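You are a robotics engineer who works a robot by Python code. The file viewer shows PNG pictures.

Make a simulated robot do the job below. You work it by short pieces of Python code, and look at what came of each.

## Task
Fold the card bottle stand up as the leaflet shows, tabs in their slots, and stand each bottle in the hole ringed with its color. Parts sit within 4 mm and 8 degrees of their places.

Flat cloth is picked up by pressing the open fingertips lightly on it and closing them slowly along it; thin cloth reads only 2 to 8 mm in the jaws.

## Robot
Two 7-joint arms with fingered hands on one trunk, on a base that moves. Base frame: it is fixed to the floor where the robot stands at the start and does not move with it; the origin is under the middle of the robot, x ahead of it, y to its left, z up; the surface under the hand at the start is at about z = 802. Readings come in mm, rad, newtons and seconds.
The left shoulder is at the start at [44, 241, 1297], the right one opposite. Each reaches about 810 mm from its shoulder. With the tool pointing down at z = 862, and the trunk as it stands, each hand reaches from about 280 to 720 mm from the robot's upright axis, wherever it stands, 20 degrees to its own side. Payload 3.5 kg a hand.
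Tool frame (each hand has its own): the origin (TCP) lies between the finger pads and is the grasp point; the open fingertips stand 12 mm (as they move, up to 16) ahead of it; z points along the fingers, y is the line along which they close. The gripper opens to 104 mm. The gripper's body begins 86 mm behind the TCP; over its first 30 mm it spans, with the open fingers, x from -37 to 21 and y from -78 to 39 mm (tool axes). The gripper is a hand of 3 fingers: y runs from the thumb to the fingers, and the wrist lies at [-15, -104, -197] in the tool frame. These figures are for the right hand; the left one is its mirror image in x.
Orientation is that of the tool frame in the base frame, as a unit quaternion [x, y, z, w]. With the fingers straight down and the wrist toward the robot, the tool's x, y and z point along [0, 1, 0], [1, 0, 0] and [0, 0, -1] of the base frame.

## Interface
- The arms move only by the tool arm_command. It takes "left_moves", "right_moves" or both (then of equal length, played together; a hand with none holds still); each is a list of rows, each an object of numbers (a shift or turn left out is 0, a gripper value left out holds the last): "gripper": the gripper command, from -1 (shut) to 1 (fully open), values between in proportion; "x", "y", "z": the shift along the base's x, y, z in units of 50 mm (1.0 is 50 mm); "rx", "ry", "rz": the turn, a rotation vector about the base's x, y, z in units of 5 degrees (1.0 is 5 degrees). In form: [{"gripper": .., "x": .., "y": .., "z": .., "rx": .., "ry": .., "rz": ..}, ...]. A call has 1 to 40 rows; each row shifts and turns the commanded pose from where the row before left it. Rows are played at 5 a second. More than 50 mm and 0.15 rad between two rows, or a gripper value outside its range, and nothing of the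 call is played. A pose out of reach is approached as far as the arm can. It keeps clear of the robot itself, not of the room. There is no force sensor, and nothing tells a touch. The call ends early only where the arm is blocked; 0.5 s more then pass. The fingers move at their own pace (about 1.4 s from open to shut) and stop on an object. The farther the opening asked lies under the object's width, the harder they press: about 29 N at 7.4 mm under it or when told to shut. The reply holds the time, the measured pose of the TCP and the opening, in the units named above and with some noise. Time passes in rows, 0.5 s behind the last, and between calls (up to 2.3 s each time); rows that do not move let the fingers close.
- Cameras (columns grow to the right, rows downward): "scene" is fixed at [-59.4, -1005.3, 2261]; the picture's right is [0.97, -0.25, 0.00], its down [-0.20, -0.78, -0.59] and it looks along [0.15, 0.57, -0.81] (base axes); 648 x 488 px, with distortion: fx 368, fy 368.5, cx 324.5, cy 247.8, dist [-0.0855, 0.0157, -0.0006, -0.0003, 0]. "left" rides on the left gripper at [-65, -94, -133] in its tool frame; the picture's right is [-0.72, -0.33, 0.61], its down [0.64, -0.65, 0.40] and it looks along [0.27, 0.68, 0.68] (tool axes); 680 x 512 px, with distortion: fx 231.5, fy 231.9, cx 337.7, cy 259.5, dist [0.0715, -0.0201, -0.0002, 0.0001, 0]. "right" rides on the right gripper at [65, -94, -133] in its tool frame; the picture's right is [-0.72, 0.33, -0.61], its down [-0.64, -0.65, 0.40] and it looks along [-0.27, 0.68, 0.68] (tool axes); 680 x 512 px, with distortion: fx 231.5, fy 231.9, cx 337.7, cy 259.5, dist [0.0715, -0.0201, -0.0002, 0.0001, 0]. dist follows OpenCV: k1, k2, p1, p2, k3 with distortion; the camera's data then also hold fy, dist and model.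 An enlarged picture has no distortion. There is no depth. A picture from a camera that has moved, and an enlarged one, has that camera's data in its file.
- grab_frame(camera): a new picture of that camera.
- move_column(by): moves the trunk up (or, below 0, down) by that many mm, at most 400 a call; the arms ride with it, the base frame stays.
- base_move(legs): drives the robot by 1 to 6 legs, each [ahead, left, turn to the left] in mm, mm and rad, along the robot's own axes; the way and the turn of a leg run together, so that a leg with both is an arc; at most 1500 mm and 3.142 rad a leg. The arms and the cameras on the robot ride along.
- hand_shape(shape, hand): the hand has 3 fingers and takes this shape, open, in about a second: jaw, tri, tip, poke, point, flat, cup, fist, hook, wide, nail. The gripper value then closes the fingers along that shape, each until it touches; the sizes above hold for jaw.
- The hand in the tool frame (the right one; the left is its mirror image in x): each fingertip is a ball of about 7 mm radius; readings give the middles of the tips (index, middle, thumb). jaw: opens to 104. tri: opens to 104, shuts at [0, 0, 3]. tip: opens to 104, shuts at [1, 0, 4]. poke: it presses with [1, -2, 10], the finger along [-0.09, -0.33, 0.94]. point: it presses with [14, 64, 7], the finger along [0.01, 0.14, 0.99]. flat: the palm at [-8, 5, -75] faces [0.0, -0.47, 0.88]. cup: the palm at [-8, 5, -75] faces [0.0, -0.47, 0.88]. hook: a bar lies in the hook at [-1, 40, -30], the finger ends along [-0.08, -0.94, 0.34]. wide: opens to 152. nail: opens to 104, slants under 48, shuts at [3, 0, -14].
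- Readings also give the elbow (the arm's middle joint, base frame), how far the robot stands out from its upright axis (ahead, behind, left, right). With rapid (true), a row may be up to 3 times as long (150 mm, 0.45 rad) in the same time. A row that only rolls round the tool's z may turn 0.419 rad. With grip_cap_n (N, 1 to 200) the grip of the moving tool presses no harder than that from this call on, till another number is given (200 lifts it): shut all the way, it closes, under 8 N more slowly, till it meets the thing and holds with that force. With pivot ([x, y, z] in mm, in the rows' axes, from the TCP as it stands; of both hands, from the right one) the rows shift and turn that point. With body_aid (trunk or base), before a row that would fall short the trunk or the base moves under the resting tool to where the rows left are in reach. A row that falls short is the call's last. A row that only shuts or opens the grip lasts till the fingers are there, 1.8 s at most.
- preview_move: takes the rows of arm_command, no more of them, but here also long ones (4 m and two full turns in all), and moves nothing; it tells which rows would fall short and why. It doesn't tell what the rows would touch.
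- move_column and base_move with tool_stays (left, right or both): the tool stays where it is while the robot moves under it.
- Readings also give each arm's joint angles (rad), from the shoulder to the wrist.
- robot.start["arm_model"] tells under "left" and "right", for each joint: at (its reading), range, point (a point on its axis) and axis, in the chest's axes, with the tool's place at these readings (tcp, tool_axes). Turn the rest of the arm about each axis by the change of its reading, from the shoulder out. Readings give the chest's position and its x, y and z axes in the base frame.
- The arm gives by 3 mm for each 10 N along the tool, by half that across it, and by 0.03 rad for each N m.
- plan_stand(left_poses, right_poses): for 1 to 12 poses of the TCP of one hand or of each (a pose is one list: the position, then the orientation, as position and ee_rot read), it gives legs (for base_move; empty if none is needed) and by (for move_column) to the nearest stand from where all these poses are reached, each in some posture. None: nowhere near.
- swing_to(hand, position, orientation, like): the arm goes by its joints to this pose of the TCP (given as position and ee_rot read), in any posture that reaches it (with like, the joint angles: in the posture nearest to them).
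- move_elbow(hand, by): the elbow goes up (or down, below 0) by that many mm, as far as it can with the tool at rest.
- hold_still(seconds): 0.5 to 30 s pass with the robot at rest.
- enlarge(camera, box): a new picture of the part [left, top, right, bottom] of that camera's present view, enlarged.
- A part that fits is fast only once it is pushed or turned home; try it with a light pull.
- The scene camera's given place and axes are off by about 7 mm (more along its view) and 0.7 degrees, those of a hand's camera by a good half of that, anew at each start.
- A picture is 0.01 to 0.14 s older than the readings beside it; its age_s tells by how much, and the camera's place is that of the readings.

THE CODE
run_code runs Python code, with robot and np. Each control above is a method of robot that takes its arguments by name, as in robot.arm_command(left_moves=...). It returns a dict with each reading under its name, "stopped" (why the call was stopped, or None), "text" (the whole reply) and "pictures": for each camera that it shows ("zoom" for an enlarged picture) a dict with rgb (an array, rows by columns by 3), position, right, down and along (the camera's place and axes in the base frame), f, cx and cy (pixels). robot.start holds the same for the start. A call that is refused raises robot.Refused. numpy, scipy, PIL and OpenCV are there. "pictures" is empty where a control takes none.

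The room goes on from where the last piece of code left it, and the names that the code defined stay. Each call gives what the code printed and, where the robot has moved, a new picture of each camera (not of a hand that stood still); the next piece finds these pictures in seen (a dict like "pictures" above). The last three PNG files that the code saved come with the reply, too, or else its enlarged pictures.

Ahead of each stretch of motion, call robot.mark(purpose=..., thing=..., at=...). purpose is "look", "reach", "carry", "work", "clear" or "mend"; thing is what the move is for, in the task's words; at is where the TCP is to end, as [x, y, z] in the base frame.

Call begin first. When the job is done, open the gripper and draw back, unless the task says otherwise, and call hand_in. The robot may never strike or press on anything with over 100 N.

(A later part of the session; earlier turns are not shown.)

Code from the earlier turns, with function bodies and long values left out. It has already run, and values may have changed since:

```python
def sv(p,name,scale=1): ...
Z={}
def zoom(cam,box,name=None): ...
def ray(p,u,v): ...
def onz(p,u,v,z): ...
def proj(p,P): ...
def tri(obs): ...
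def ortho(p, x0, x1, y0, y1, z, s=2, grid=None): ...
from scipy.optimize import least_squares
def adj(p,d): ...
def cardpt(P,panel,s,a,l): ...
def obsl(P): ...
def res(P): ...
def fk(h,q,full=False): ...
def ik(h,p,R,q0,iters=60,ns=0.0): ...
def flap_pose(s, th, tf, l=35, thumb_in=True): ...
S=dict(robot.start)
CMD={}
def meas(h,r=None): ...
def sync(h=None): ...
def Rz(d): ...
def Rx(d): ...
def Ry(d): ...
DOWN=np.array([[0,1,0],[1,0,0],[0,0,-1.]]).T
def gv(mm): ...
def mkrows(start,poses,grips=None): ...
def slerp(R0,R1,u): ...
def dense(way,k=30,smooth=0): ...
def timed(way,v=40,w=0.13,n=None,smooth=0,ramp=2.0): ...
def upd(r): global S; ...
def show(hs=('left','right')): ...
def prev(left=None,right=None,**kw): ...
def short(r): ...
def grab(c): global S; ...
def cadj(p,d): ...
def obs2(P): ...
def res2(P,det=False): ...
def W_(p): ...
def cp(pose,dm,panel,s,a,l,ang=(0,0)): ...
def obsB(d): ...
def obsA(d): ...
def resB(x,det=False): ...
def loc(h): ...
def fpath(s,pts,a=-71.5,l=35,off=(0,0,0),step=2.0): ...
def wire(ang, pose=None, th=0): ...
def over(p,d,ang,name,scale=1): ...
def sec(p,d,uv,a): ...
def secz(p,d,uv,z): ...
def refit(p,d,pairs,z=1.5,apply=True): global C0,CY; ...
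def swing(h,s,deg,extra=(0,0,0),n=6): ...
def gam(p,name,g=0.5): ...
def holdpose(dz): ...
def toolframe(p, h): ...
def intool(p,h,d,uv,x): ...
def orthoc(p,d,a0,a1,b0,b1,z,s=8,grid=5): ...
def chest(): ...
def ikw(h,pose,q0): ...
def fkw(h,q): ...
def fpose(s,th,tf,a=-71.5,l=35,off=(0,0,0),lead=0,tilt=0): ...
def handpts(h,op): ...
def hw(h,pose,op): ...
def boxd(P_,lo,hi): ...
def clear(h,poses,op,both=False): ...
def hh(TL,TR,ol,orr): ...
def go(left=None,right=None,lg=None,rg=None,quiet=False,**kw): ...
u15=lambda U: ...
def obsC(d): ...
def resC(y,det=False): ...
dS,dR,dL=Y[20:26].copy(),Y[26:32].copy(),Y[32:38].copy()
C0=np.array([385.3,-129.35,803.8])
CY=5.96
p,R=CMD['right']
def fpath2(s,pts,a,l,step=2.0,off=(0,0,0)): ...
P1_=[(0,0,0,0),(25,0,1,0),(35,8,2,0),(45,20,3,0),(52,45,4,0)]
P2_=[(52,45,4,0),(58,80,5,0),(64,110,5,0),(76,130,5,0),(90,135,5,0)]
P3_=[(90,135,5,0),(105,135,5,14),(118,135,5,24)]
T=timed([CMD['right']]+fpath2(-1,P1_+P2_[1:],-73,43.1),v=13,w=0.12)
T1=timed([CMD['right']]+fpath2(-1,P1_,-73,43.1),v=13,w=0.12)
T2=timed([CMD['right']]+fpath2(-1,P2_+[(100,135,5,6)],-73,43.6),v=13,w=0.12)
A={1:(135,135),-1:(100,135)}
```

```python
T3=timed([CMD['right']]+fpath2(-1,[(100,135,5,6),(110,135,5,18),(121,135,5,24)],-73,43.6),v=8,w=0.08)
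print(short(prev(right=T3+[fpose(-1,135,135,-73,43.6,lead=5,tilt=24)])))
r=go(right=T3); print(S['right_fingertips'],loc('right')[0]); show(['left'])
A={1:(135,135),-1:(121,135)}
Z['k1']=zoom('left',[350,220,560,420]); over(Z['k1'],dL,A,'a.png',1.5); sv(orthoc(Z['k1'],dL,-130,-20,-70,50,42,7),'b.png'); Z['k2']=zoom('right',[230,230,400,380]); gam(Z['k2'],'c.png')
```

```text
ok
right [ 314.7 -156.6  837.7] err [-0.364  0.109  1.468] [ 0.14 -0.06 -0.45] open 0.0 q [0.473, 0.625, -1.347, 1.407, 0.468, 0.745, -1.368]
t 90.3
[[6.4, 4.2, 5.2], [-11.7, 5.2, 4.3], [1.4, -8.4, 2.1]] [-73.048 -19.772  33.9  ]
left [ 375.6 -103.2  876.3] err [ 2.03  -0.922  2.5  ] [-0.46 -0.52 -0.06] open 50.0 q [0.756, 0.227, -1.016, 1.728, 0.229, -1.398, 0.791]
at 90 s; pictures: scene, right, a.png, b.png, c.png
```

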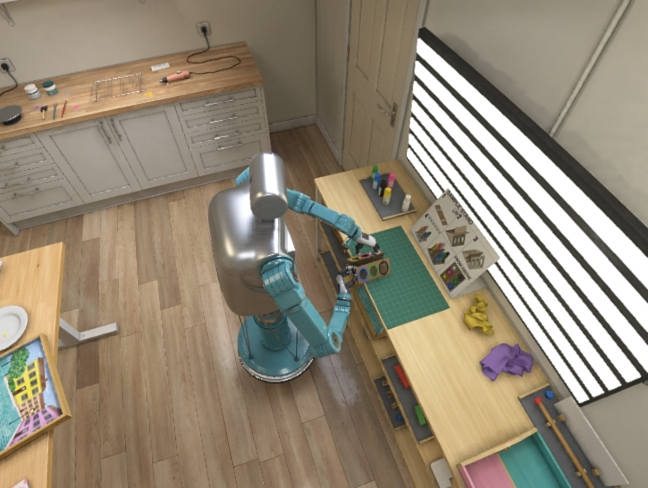

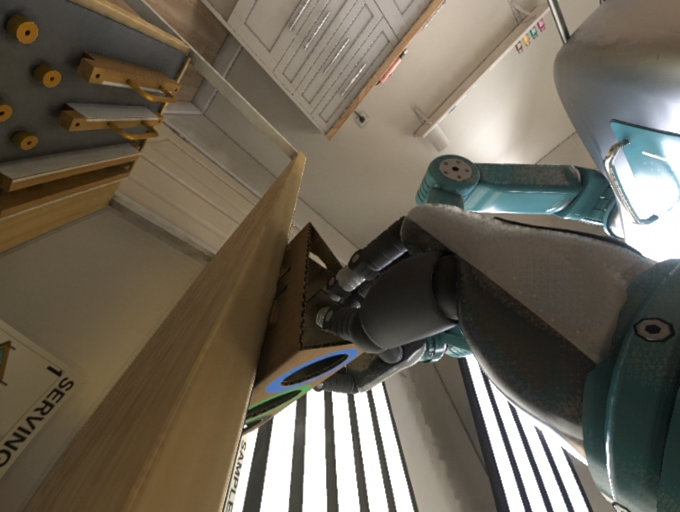

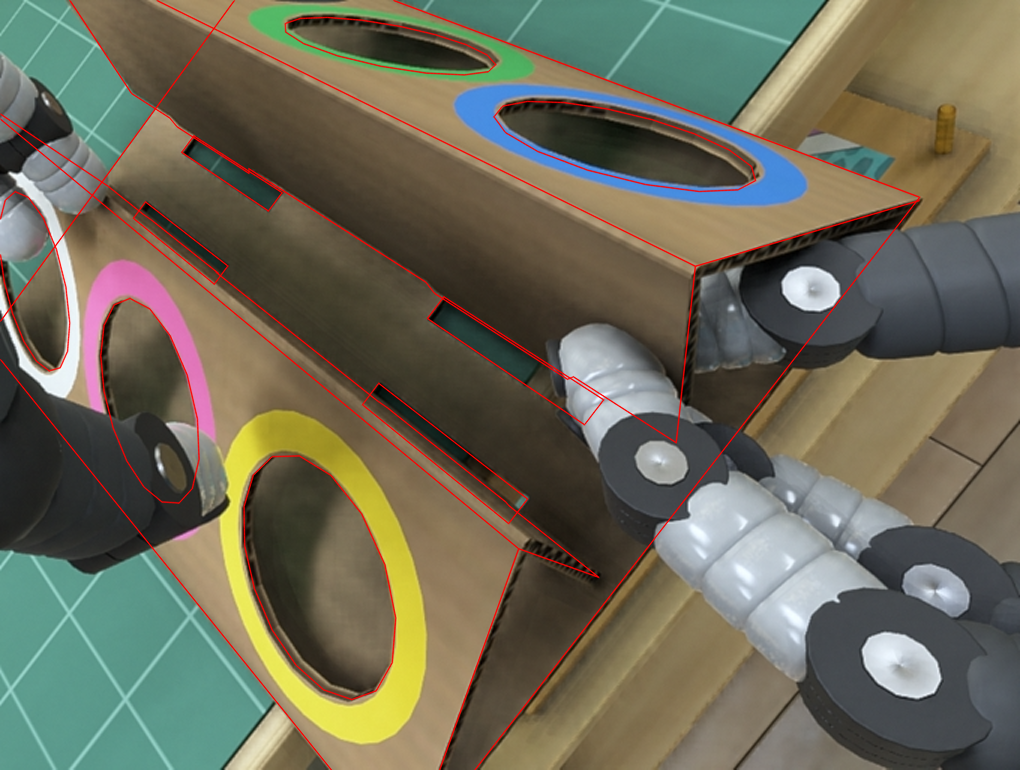

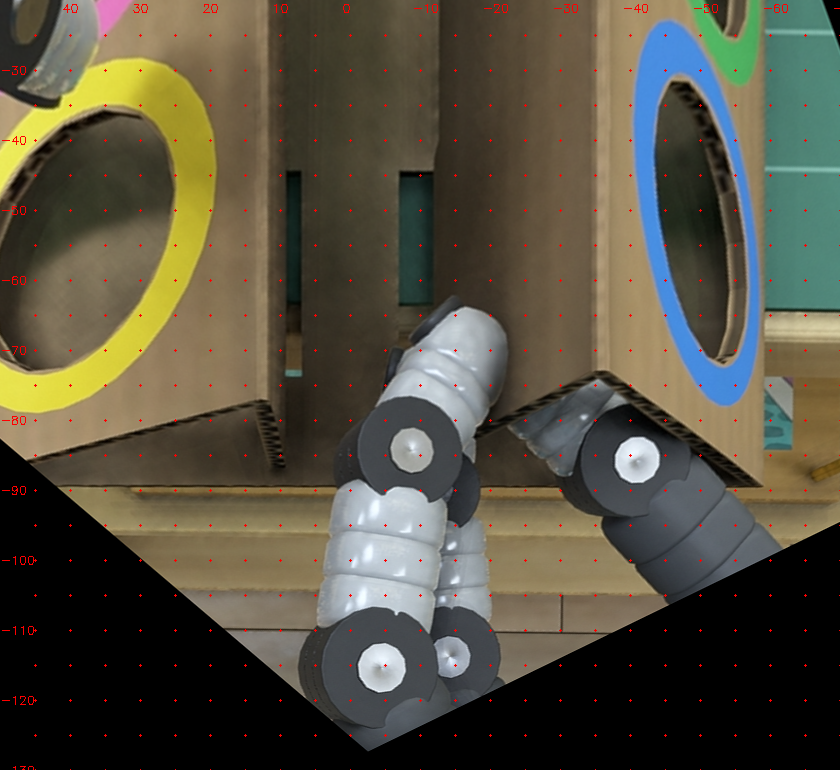

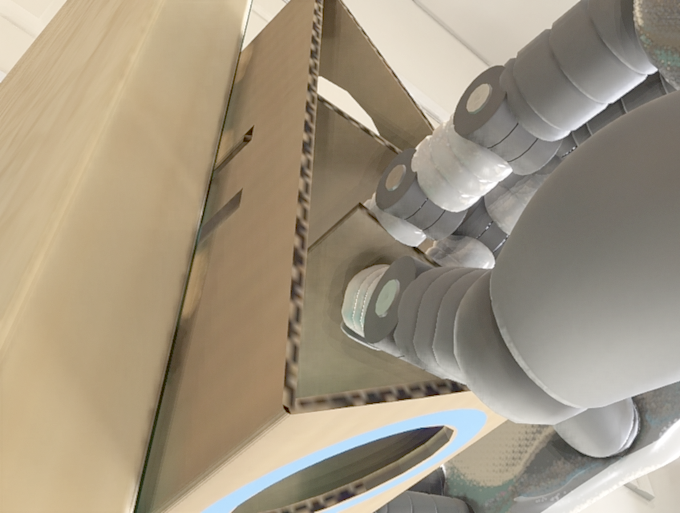

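```python
T4=timed([CMD['right']]+fpath2(-1,[(121,135,5,24),(129,135,4,24)],-73,43.6,off=(0,0.8,0)),n=4)
r=go(right=T4); print(S['right_fingertips'],loc('right')[0]); show(['left'])
A={1:(135,135),-1:(129,135)}
Z['k1']=zoom('left',[350,235,500,370]); sv(Z['k1'],'a.png',1.5); Z['k4']=zoom('left',[350,220,560,420]); sv(orthoc(Z['k4'],dL,-100,80,-40,40,1.5,6),'b.png'); Z['k2']=zoom('right',[250,235,390,370]); gam(Z['k2'],'c.png')
```

```text
right [ 314.6 -152.8  829.6] err [ 0.033 -0.852  1.249] [ 0.03  0.09 -0.37] open 0.0 q [0.475, 0.646, -1.335, 1.48, 0.457, 0.586, -1.422]
t 91.5
[[6.4, 4.2, 5.2], [-9.7, 5.3, 4.2], [1.4, -8.4, 2.1]] [-72.753 -15.982  25.8  ]
left [ 375.3 -103.6  876.3] err [ 1.73  -1.322  2.5  ] [-0.44 -0.36 -0.13] open 50.4 q [0.756, 0.227, -1.016, 1.728, 0.23, -1.398, 0.791]
at 92 s; pictures: scene, right, a.png, b.png, c.png
```

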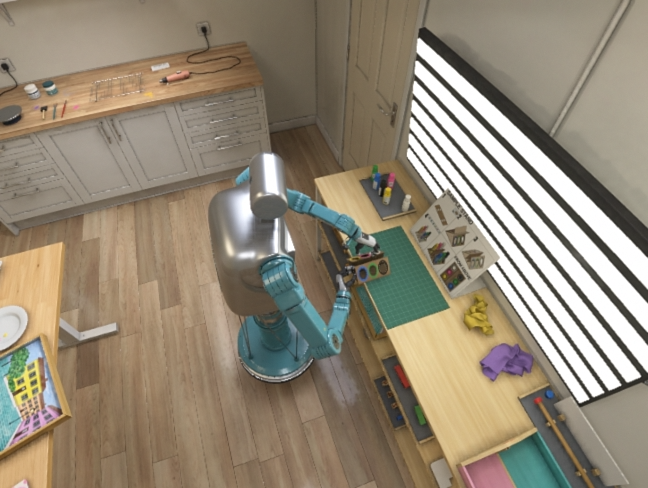

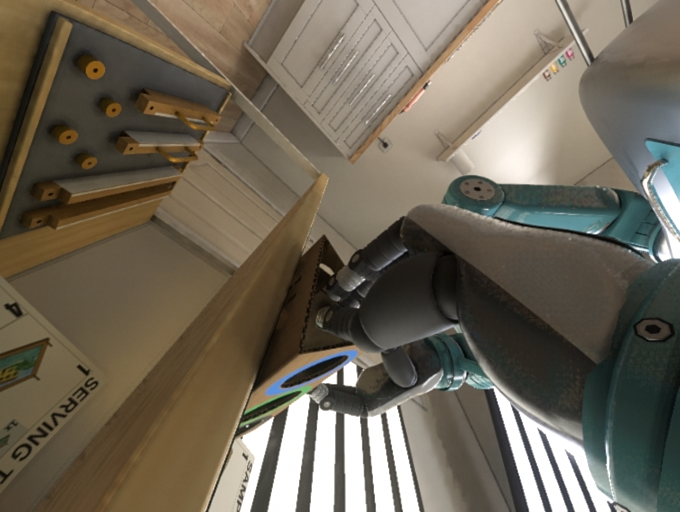

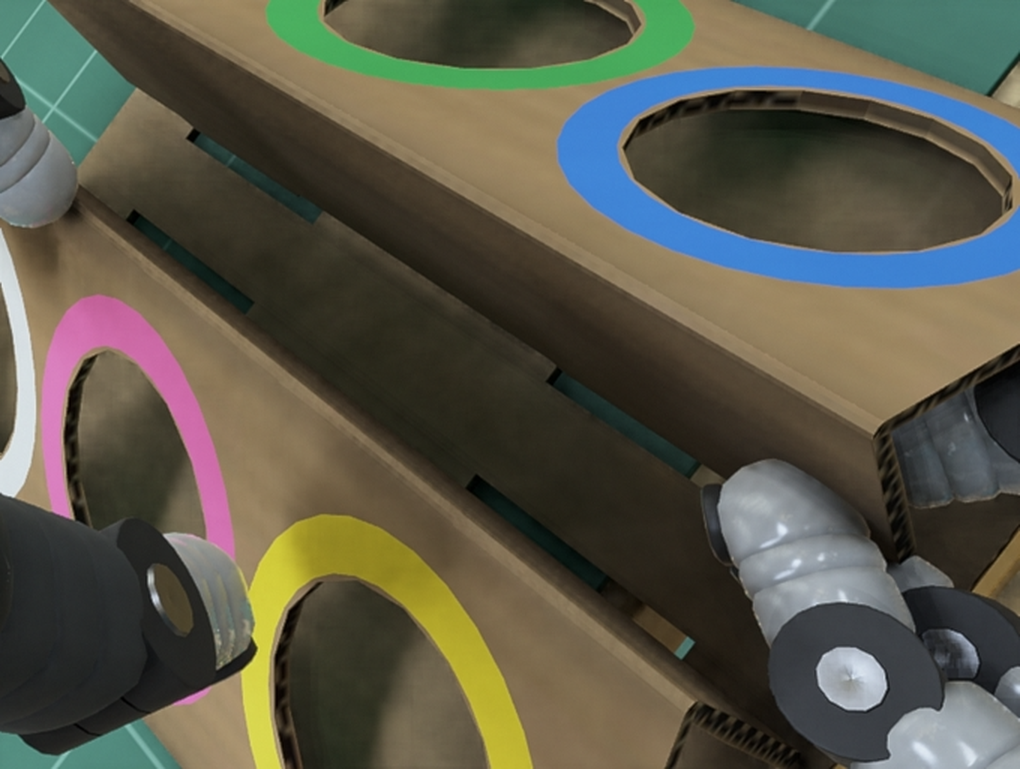

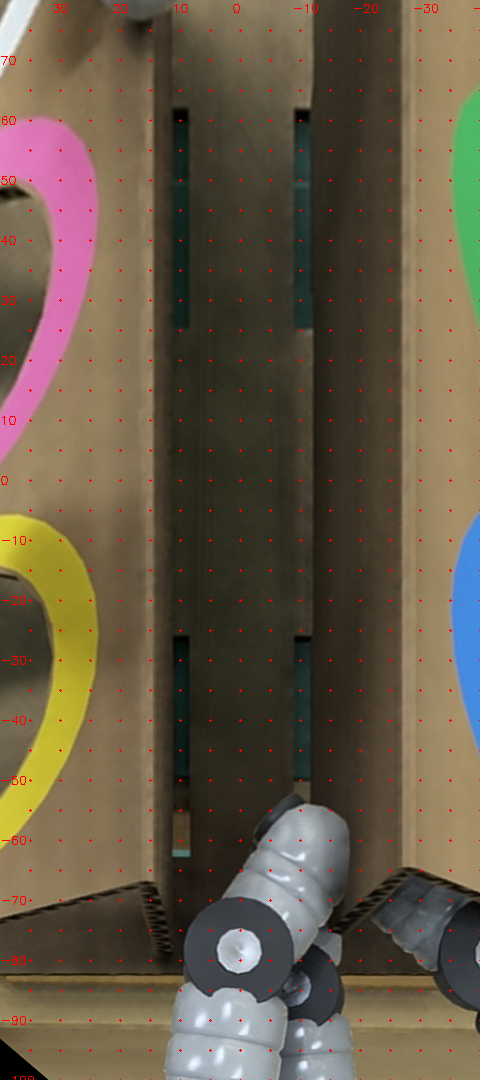

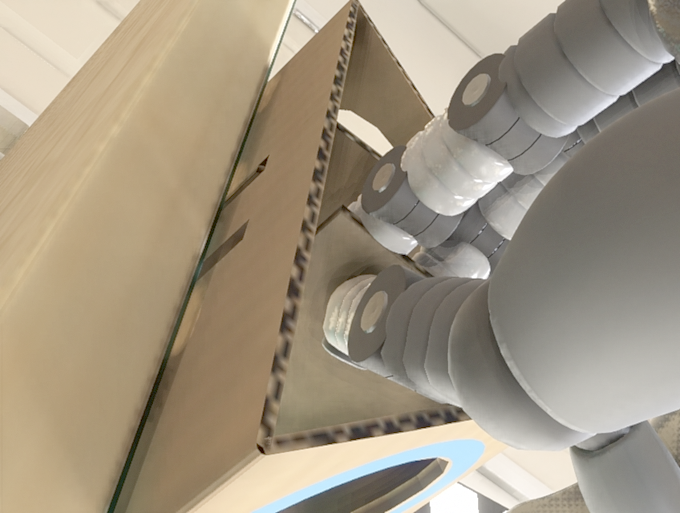

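```python
p,R=CMD['right']; CMD_=CMD['right']
T5=swing('right',-1,6.5,(0,0,0),4); sh=Rz(CY)@np.array([0,1.0,0])
T5=[(p+sh,R)]+[(q+sh,Q) for q,Q in T5]
r=go(right=T5); print(S['right_fingertips'],loc('right')[0]); show(['left'])
Z['k4']=zoom('left',[350,220,560,420],'a.png'); sv(orthoc(Z['k4'],dL,-100,80,-40,40,1.5,6),'b.png'); Z['k2']=zoom('right',[250,235,390,370]); gam(Z['k2'],'c.png')
```

```text
right [ 313.8 -149.4  824. ] err [-0.414 -0.834  2.483] [ 0.24 -0.01 -0.43] open 0.0 q [0.473, 0.66, -1.318, 1.539, 0.443, 0.445, -1.468]
t 92.9
[[6.4, 4.2, 5.2], [-10.1, 3.9, 2.4], [1.4, -8.4, 2.1]] [-73.195 -12.517  20.2  ]
left [ 375.5 -102.9  876.1] err [ 1.93  -0.622  2.3  ] [-0.21 -0.47  0.03] open 50.7 q [0.756, 0.227, -1.016, 1.728, 0.229, -1.398, 0.791]
at 93 s; pictures: scene, right, a.png, b.png, c.png
```

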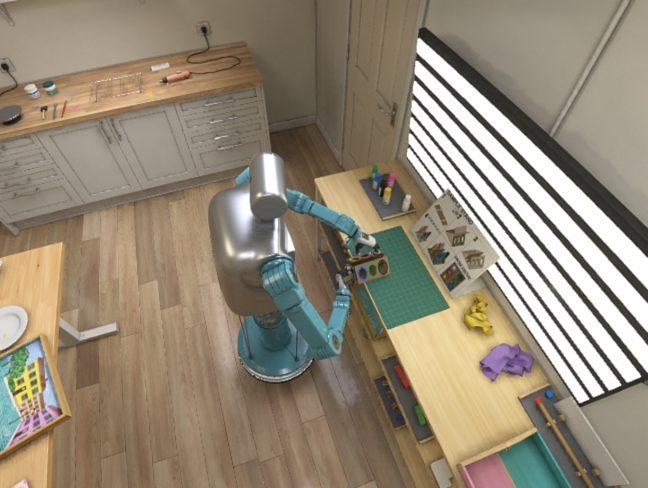

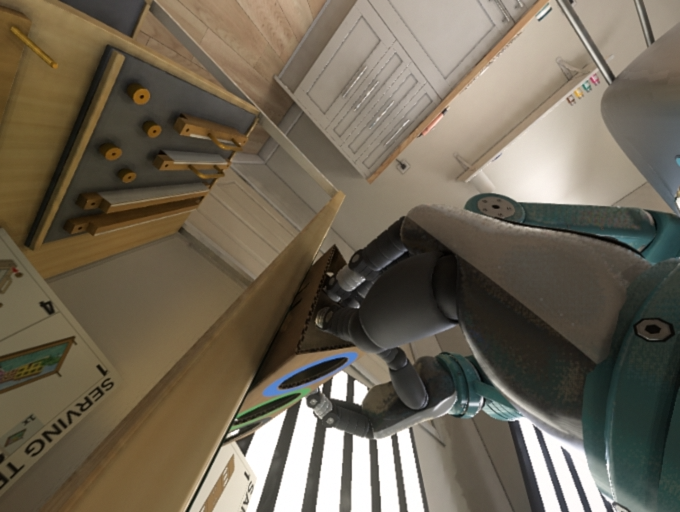

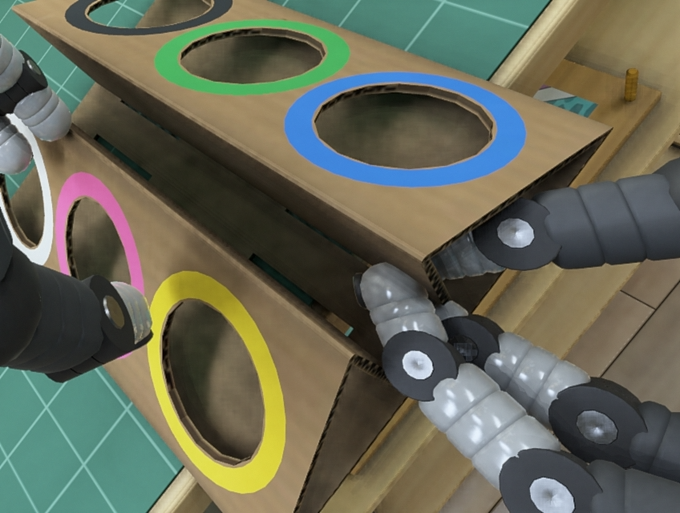

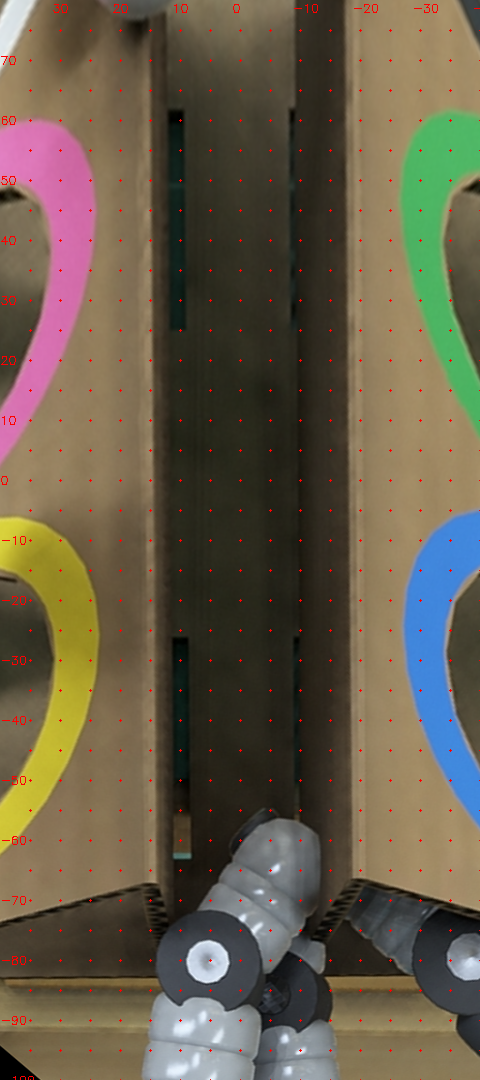

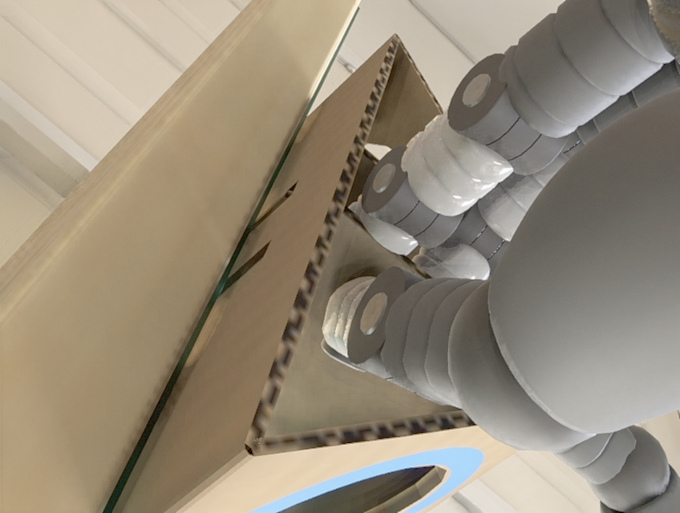

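```python
p,R=CMD['right']
r=go(right=[(p+[0,0,-1.6],R),(p+Rz(CY)@[0,-0.2,-3.2],R)]); print(S['right_fingertips'],loc('right')[0]); show(['left'])
Z['k4']=zoom('left',[350,220,560,420]); sv(orthoc(Z['k4'],dL,-100,80,-40,40,1.5,6),'a.png'); Z['k2']=zoom('right',[275,255,345,325]); gam(Z['k2'],'b.png')
A={1:(135,135),-1:(135,135)}
over(zoom('scene',[340,235,400,285]),dS,A,'c.png',1.5)
```

```text
right [ 313.8 -149.7  822. ] err [-0.434 -0.935  3.683] [ 0.26 -0.09 -0.45] open 0.0 q [0.473, 0.654, -1.319, 1.532, 0.442, 0.452, -1.468]
t 93.6
[[6.4, 4.2, 5.2], [-10.6, 4.1, 3.7], [1.4, -8.4, 2.1]] [-73.227 -12.816  18.2  ]
left [ 375.4 -103.   876. ] err [ 1.83  -0.722  2.2  ] [-0.21 -0.47 -0.06] open 50.7 q [0.756, 0.227, -1.016, 1.726, 0.229, -1.398, 0.791]
at 94 s; pictures: scene, a.png, b.png, c.png
```

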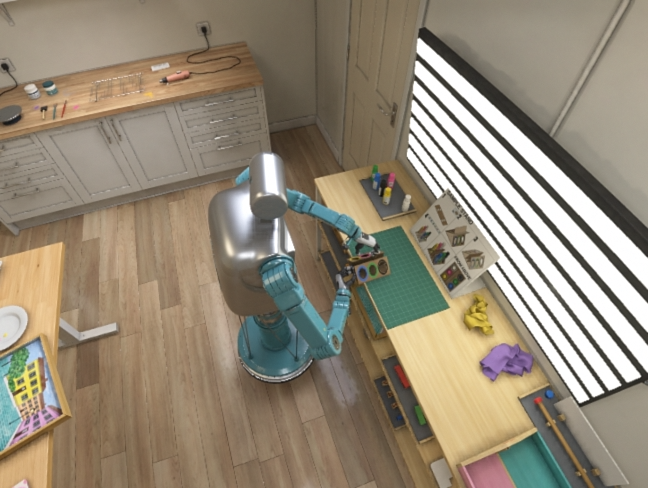

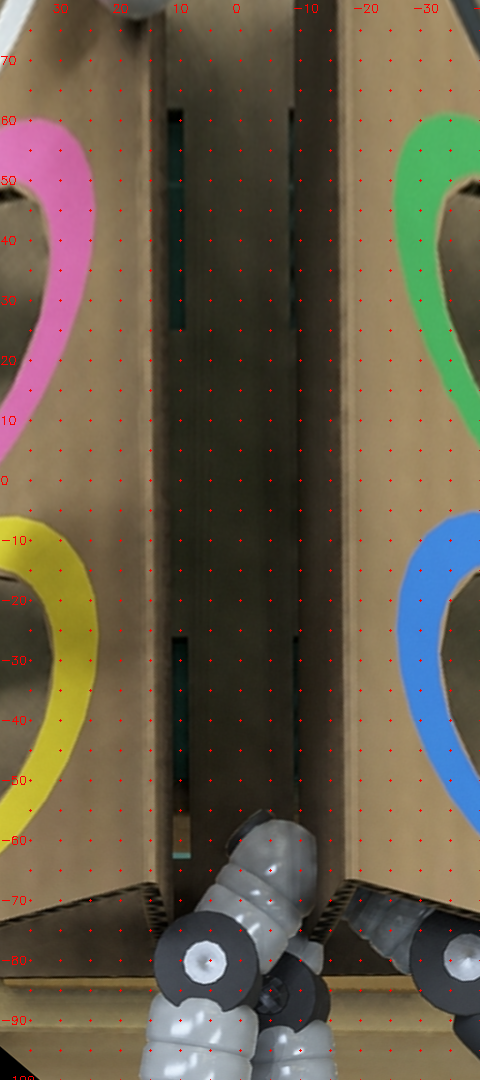

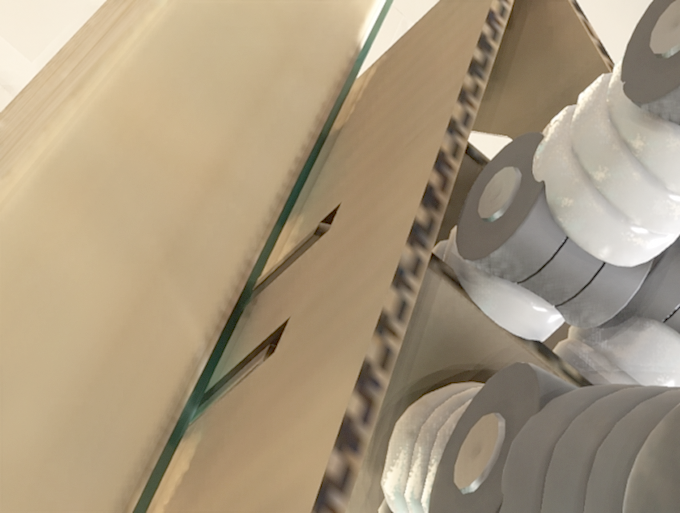

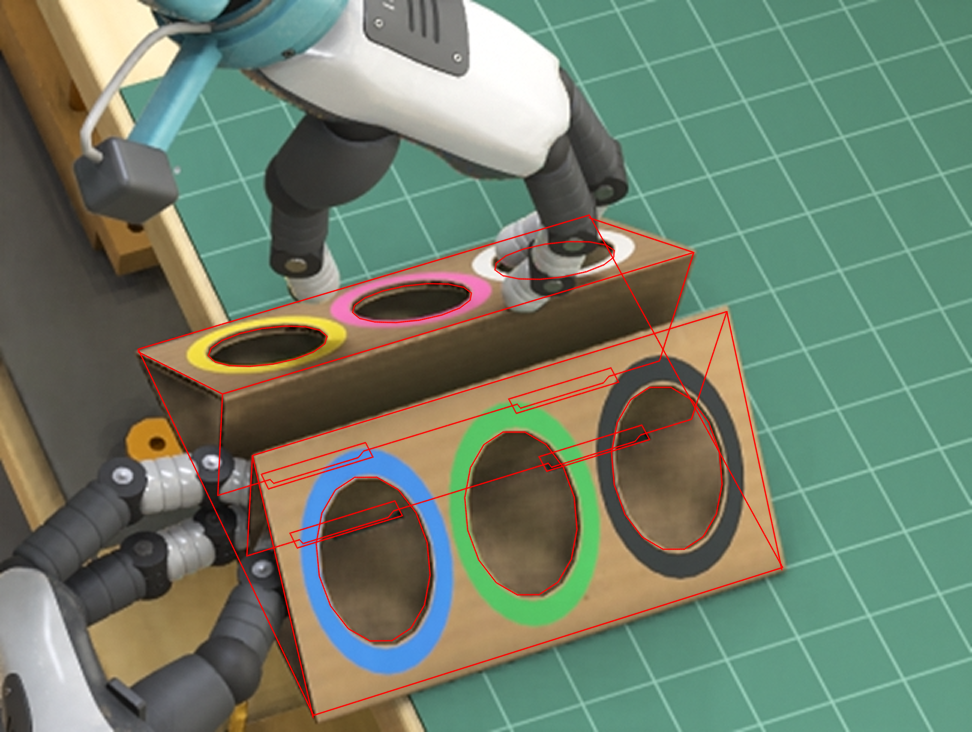

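```python
p,R=CMD['right']
r=go(right=[(p+[0,0,-1.3],R),(p+[0,0,-1.3],R),(p+[0,0,2.5],R),(p+[0,0,5.8],R)]); print(S['right_fingertips'],loc('right')[0]); show(['left'])
Z['k4']=zoom('left',[350,220,560,420]); sv(orthoc(Z['k4'],dL,-100,80,-40,40,1.5,6),'a.png'); Z['k2']=zoom('right',[275,255,345,325]); gam(Z['k2'],'b.png')
```

```text
right [ 313.8 -150.   822.4] err [-0.434 -1.235 -1.717] [ 0.1   0.2  -0.38] open 0.0 q [0.473, 0.661, -1.318, 1.545, 0.442, 0.438, -1.466]
t 94.8
[[6.4, 4.2, 5.2], [-10.6, 4.1, 3.7], [1.4, -8.4, 2.1]] [-73.258 -13.114  18.6  ]
left [ 375.8 -103.   875.9] err [ 2.23  -0.722  2.1  ] [-0.37 -0.45 -0.06] open 50.7 q [0.756, 0.227, -1.016, 1.728, 0.229, -1.398, 0.791]
at 95 s; pictures: scene, a.png, b.png
```

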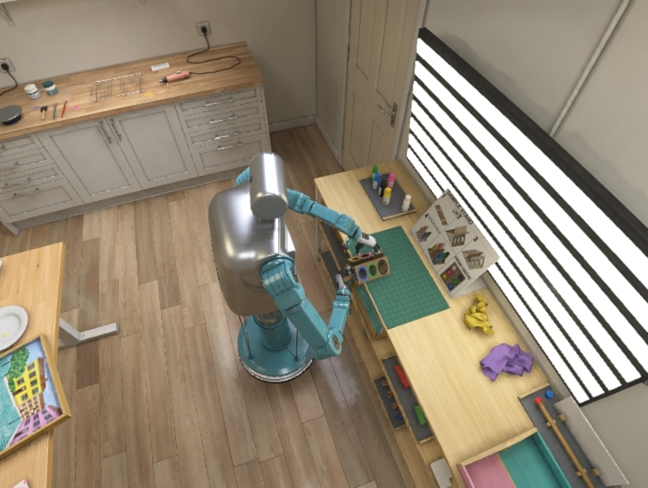

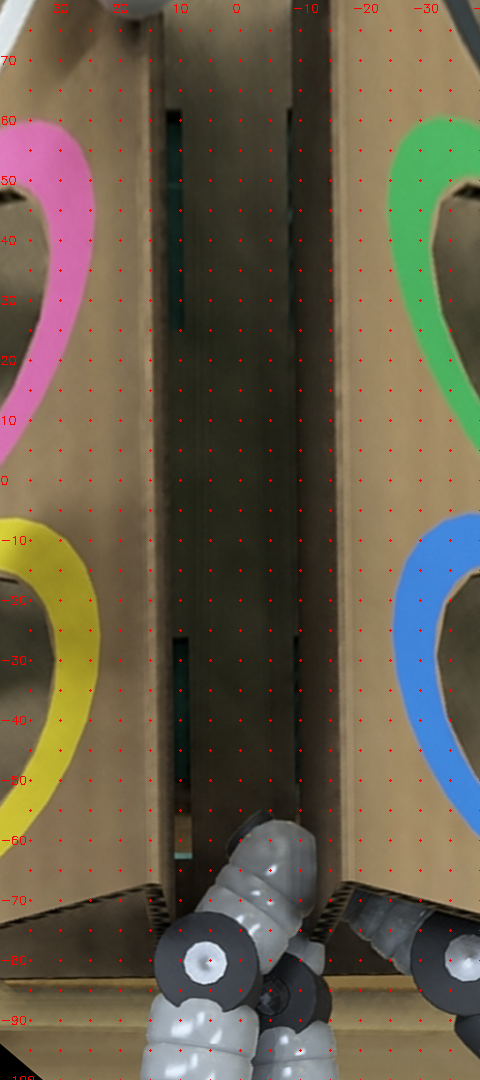

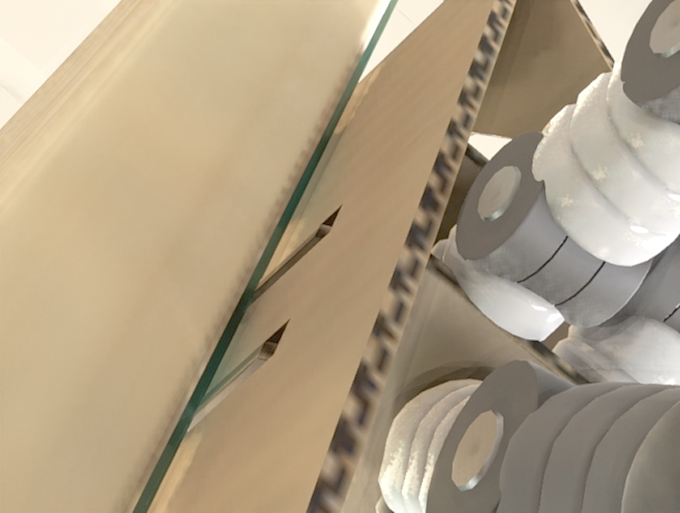

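```python
p,R=CMD['right']; p=p+[0,0,-1.2]; pl,Rl=CMD['left']; d=Rz(CY)@np.array([60,0,0.])
TR=[(p,R)]+timed([(p,R),(p+d,R)],n=7); TL=[(pl+[0,0,6.5],Rl)]+timed([(pl+[0,0,6.5],Rl),(pl+d+[0,0,6.5],Rl)],n=7)
Pw,rr=hw('right',TR[-1],3); Q=(Pw-C0)@Rz(CY); print((boxd(Q,(-53,-900,-800),(450,700,-2))-rr).round())
print(short(prev(left=TL,right=TR)))
robot.mark(purpose='carry',thing='bottle stand',at=[float(x) for x in p+d])
r=go(left=TL+[(pl+d+[0,0,2],Rl)],right=TR)
C0=C0+d
Z['k4']=zoom('left',[350,220,560,420]); over(Z['k4'],dL,A,'a.png',1.5)
```

```text
[ 6. 23. 14.  3. 24.  0. 23. 12. 10. 11. 22. 26. 33. 41. 54. 19. 41.]
ok
left [434.2 -95.6 876.9] err [0.954 0.448 1.1  ] [-0.14  0.18 -0.06] open 50.2 q [0.857, 0.162, -0.965, 1.468, 0.311, -1.281, 0.679]
right [ 372.5 -142.5  822.1] err [-1.41   0.035 -0.817] [ 0.12 -0.2  -0.11] open 0.0 q [0.648, 0.578, -1.405, 1.344, 0.429, 0.51, -1.323]
t 97.1
at 97 s; pictures: scene, right, left, a.png
```

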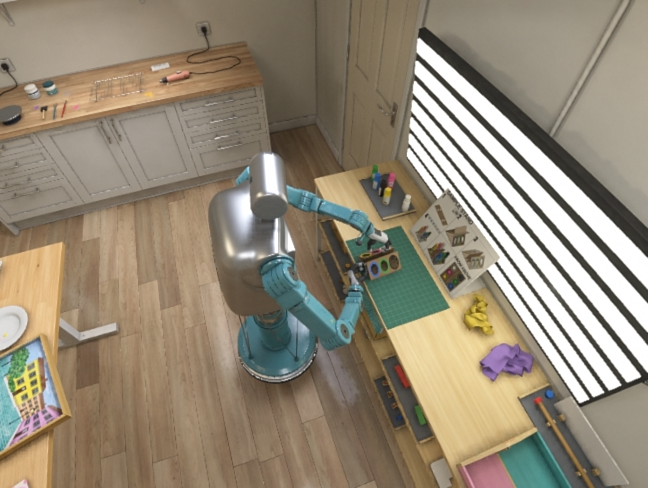

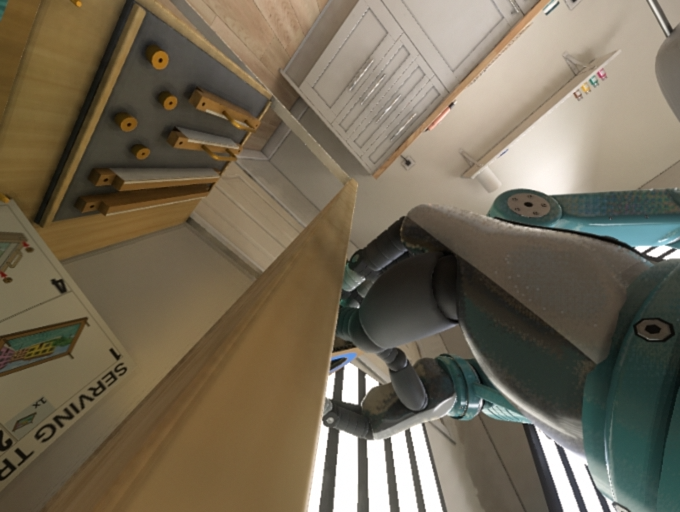

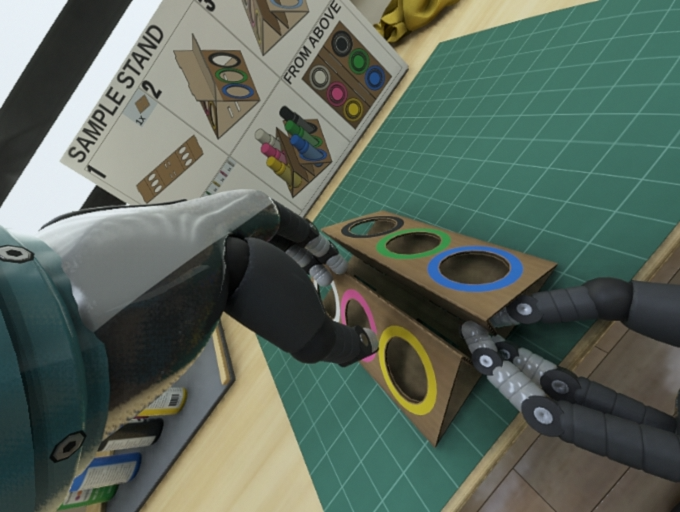

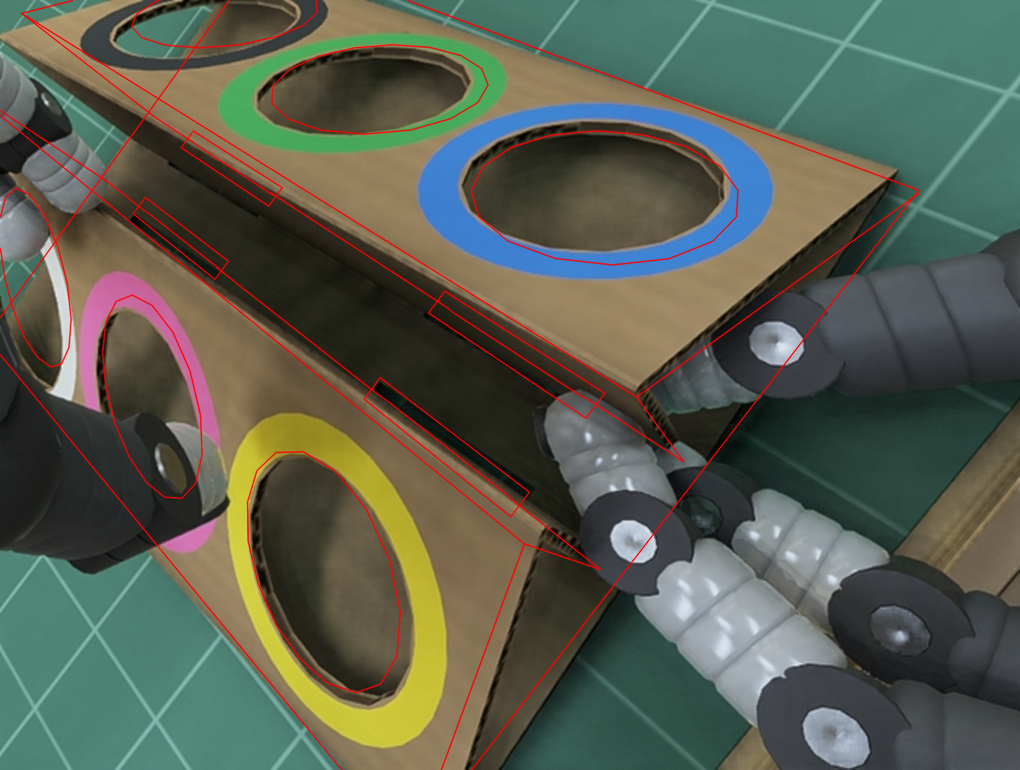

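```python
p,R=CMD['right']; pl,Rl=CMD['left']
robot.mark(purpose='clear',thing='bottle stand',at=[float(x) for x in p+Rz(CY)@[-70,0,8]])
r=go(right=[(p,R)],rg=[gv(7)]); print(S['right_fingertips'])
r=go(right=timed([CMD['right'],(p+Rz(CY+2)@[-12,0,1],R),(p+Rz(CY+2)@[-45,0,5],R)],v=9))
Z['k4']=zoom('left',[320,200,580,460],'a.png'); sv(zoom('scene',[345,230,415,290]),'b.png')
```

```text
right [ 372.5 -142.8  821.8] err [-1.41  -0.265 -1.117] [-0.19  0.05 -0.2 ] open 7.3 q [0.646, 0.578, -1.403, 1.347, 0.431, 0.504, -1.325]
t 98.4
[[8.6, 9.0, 4.1], [-10.2, 8.3, 2.8], [1.0, -10.5, 2.1]]
right [ 330.1 -150.2  826.9] err [ 0.756 -1.433 -1.017] [-0.19  0.05 -0.2 ] open 7.3 q [0.517, 0.656, -1.33, 1.525, 0.433, 0.435, -1.424]
t 100.5
at 101 s; pictures: scene, right, a.png, b.png
```

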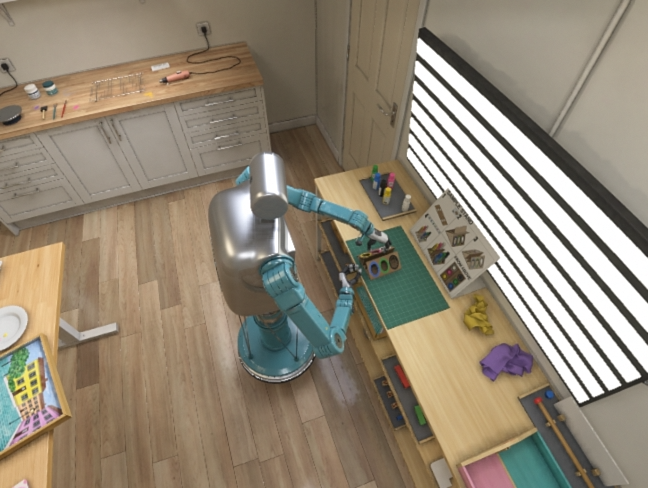

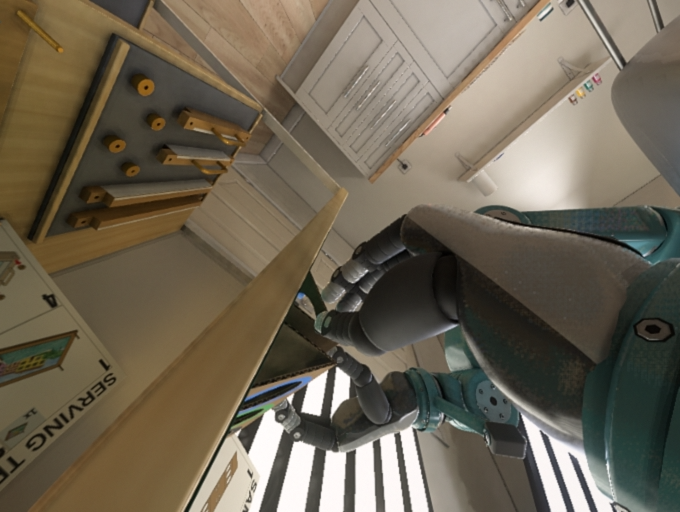

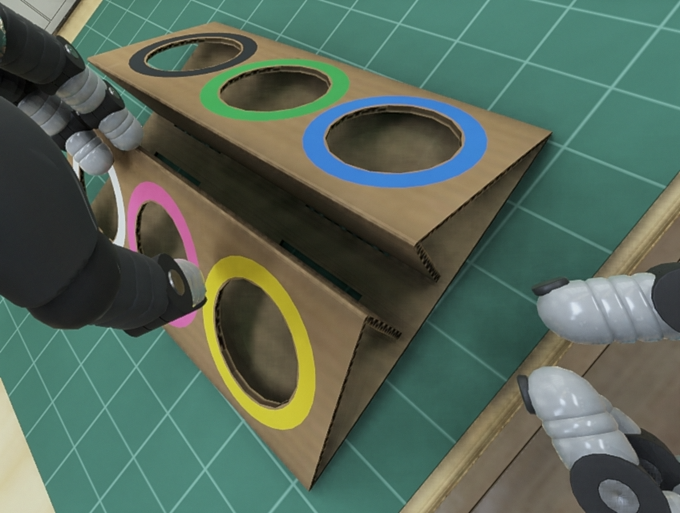

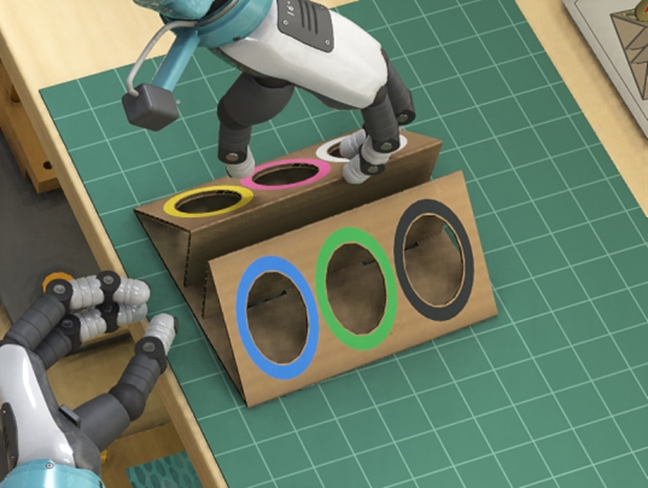

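```python
capL=dict(white=(339,49),yellow=(322,152),black=(252,224),blue=(199,292),pink=(174,238),green=(129,349))
capS=dict(green=(207,72),blue=(224,136),black=(271,190),pink=(340,135),yellow=(308,255),white=(467,313))
BT={}
for k in capL:
    Xp,e=tri([(cadj(Z['btl'],dL),*capL[k]),(cadj(Z['bt'],dS),*capS[k])]); BT[k]=Xp; print(k,Xp,e)
c=cadj(Z['bt'],dS)
for n,uv0,uv1,z in[('cap yellow',(286,256),(331,255),905),('body yellow',(263,358),(313,365),815),('cap white',(444,313),(491,314),905)]:
    o,v0=ray(c,*uv0);o,v1=ray(c,*uv1); Pm=onz(c,*uv0,z); print(n,np.linalg.norm(Pm-o)*np.linalg.norm(np.cross(v0,v1)))
c=cadj(Z['btl'],dL)
for uv in[(560,163),(222,487)]: print([onz(c,*uv,z) for z in(805,)])
Z['st1']=Z['k4']; Z['st1s']=zoom('scene',[345,230,415,290])
def fitstand(obs,x0=None):
    def r_(x):
        o=[]
        for p,d,uv,m in obs: o+=list(proj(cadj(p,d),np.array([x[0],x[1],803.8])+Rz(x[2])@np.array(m,float))-uv)
        return o
    f=least_squares(r_,[C0[0],C0[1],CY]); print(f.x,np.round(f.fun,1)); return f.x
x=fitstand([(Z['st1'],dL,(552,133),(-82,-75.6,0.6)),(Z['st1'],dL,(309,490),(-82,75.6,0.6)),(Z['st1'],dL,(416,243),(-82,-12,63.2)),(Z['st1'],dL,(366,315),(-82,12,63.2)),(Z['st1'],dL,(88,59),(82,-11,62.8)),(Z['st1'],dL,(212,23),(82,-75.6,0.6))])
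xs=fitstand([(Z['st1s'],dS,(246,406),(-82,-75.6,0.6)),(Z['st1s'],dS,(497,315),(82,-75.6,0.6)),(Z['st1s'],dS,(461,171),(82,-12,63.2)),(Z['st1s'],dS,(210,260),(-82,-12,63.2)),(Z['st1s'],dS,(135,209),(-82,75.6,0.6))])
C0=np.array([x[0],x[1],803.8]);CY=x[2]
over(Z['st1'],dL,A,'a.png',1.5)
sv(zoom('scene',[358,160,418,215]),'b.png',1.5)
```

```text
white [683.817 163.894 911.375] [np.float64(1.3), np.float64(1.3)]
yellow [603.107 236.769 911.334] [np.float64(0.9), np.float64(0.9)]
black [599.529 298.467 912.104] [np.float64(0.8), np.float64(0.8)]
blue [586.329 354.984 911.643] [np.float64(0.8), np.float64(0.8)]
pink [661.601 336.576 912.838] [np.float64(0.9), np.float64(0.9)]
green [595.677 417.574 912.195] [np.float64(0.4), np.float64(0.4)]
cap yellow 28.76002352859498
body yellow 33.581586273782875
cap white 29.30910511451755
[array([548.483, 122.383, 805.   ])]
[array([522.971, 435.756, 805.   ])]
[ 442.822 -118.099    9.145] [ 1.6 -5.5 -0.5  3.5 -0.2 -2.9 -3.   4.  -2.5  0.1  2.8 -3. ]
[ 443.649 -118.483    8.8  ] [ 1.5  0.9  0.4  0.2  1.   0.3 -1.1  0.7 -2.  -2.4]
at 101 s; pictures: a.png, b.png
```

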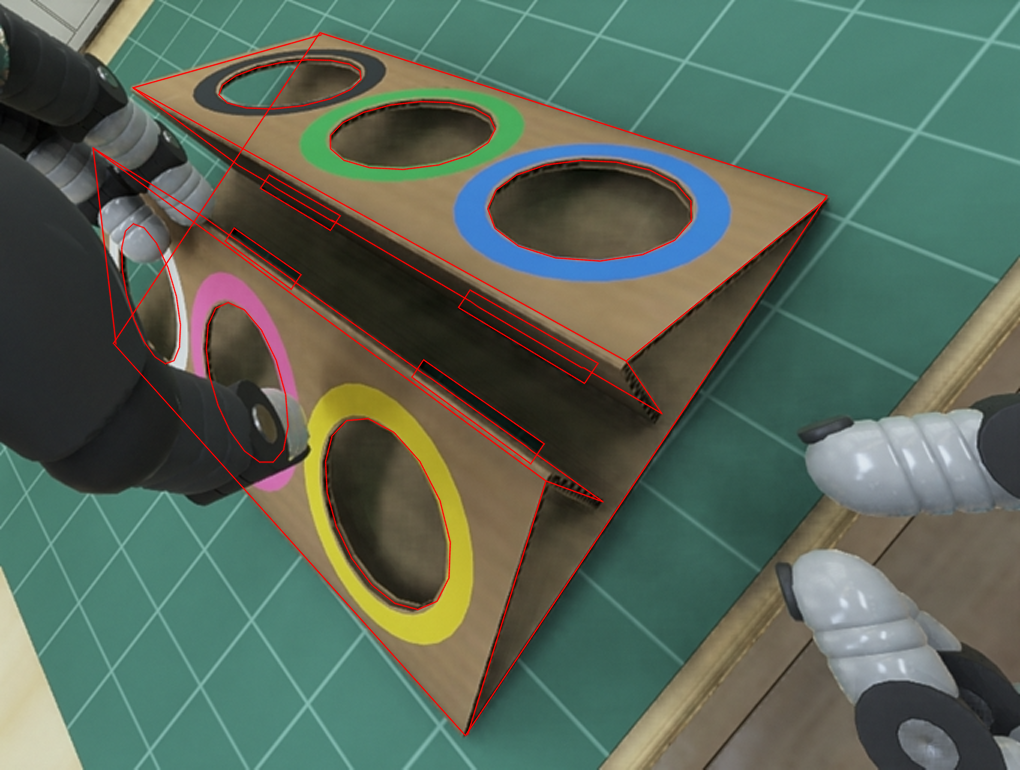

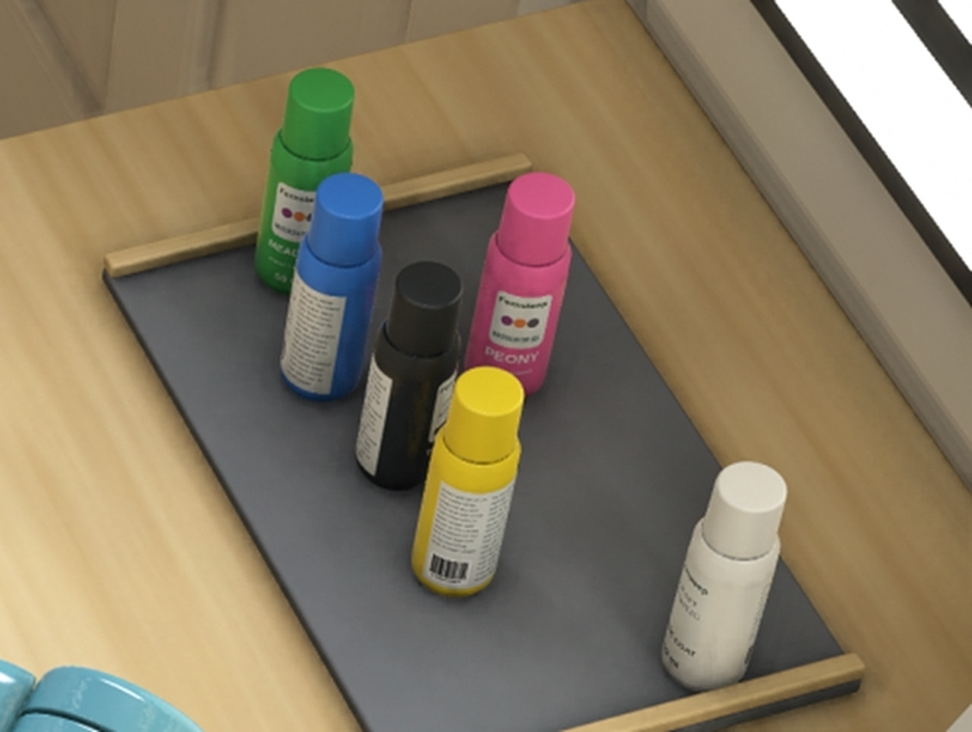

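```python
HOLE=dict(yellow=(-51,43.1),pink=(0,43.1),white=(51,43.1),blue=(-51,-43.1),green=(0,-43.1),black=(51,-43.1))
YP=dict(black=-15,green=5,blue=10,white=-10,pink=0,yellow=-5); YH=-58
def pose_list():
    L=[]
    for k in BT:
        for z in(900,1015): L.append((np.array([BT[k][0],BT[k][1],z]),Rz(YP[k])@DOWN))
        h=W_([*HOLE[k],0])
        for z in(897,1015): L.append((np.array([h[0],h[1],z]),Rz(YH)@DOWN))
    return L
bx,by,bh=S['robot x, y, heading']; c,Rc=chest(); Rb=Rz(np.degrees(bh)); cb=Rb.T@(c-[bx,by,0]); Rcb=Rb.T@Rc
for st in[(-20,0,0.07),(10,0,0.07),(10,-40,0.07),(10,-80,0.07),(30,-40,0.07)]:
    Rb2=Rz(np.degrees(st[2])); c2=Rb2@cb+[st[0],st[1],0]; R2=Rb2@Rcb; Q=[];E=[]
    for p,R in pose_list():
        q,e=ik('left',R2.T@(p-c2),R2.T@R,[0.8,0.3,-0.7,1.3,0.2,-1.3,0.3],60,0.1); Q.append(q);E.append(e)
    Q=np.array(Q); print(st,np.max(E).round(3),Q.min(0).round(2),Q.max(0).round(2))
print(S['right_joint angles'],S['left_joint angles'])
```

```text
(-20, 0, 0.07) 0.003 [ 0.68 -0.33 -1.04  0.2   0.42 -1.68 -0.19] [ 1.34  0.57 -0.36  1.84  0.74 -0.76  0.36]
(10, 0, 0.07) 0.001 [ 0.63 -0.31 -1.08  0.82  0.4  -1.74 -0.12] [ 1.21  0.64 -0.32  1.95  0.75 -1.04  0.41]
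(10, -40, 0.07) 0.001 [ 0.6  -0.21 -1.04  0.84  0.43 -1.74 -0.15] [ 1.2   0.69 -0.3   2.05  0.82 -1.04  0.33]
(10, -80, 0.07) 0.001 [ 0.58 -0.11 -1.    0.76  0.47 -1.74 -0.21] [ 1.2   0.73 -0.29  2.13  0.88 -0.99  0.24]
(30, -40, 0.07) 0.001 [ 0.56 -0.22 -1.06  1.03  0.39 -1.78 -0.11] [ 1.13  0.73 -0.27  2.12  0.83 -1.09  0.37]
[0.517, 0.656, -1.33, 1.525, 0.433, 0.435, -1.424] [0.857, 0.162, -0.965, 1.468, 0.309, -1.281, 0.681]
at 101 s; pictures: none, as the robot has not moved
```

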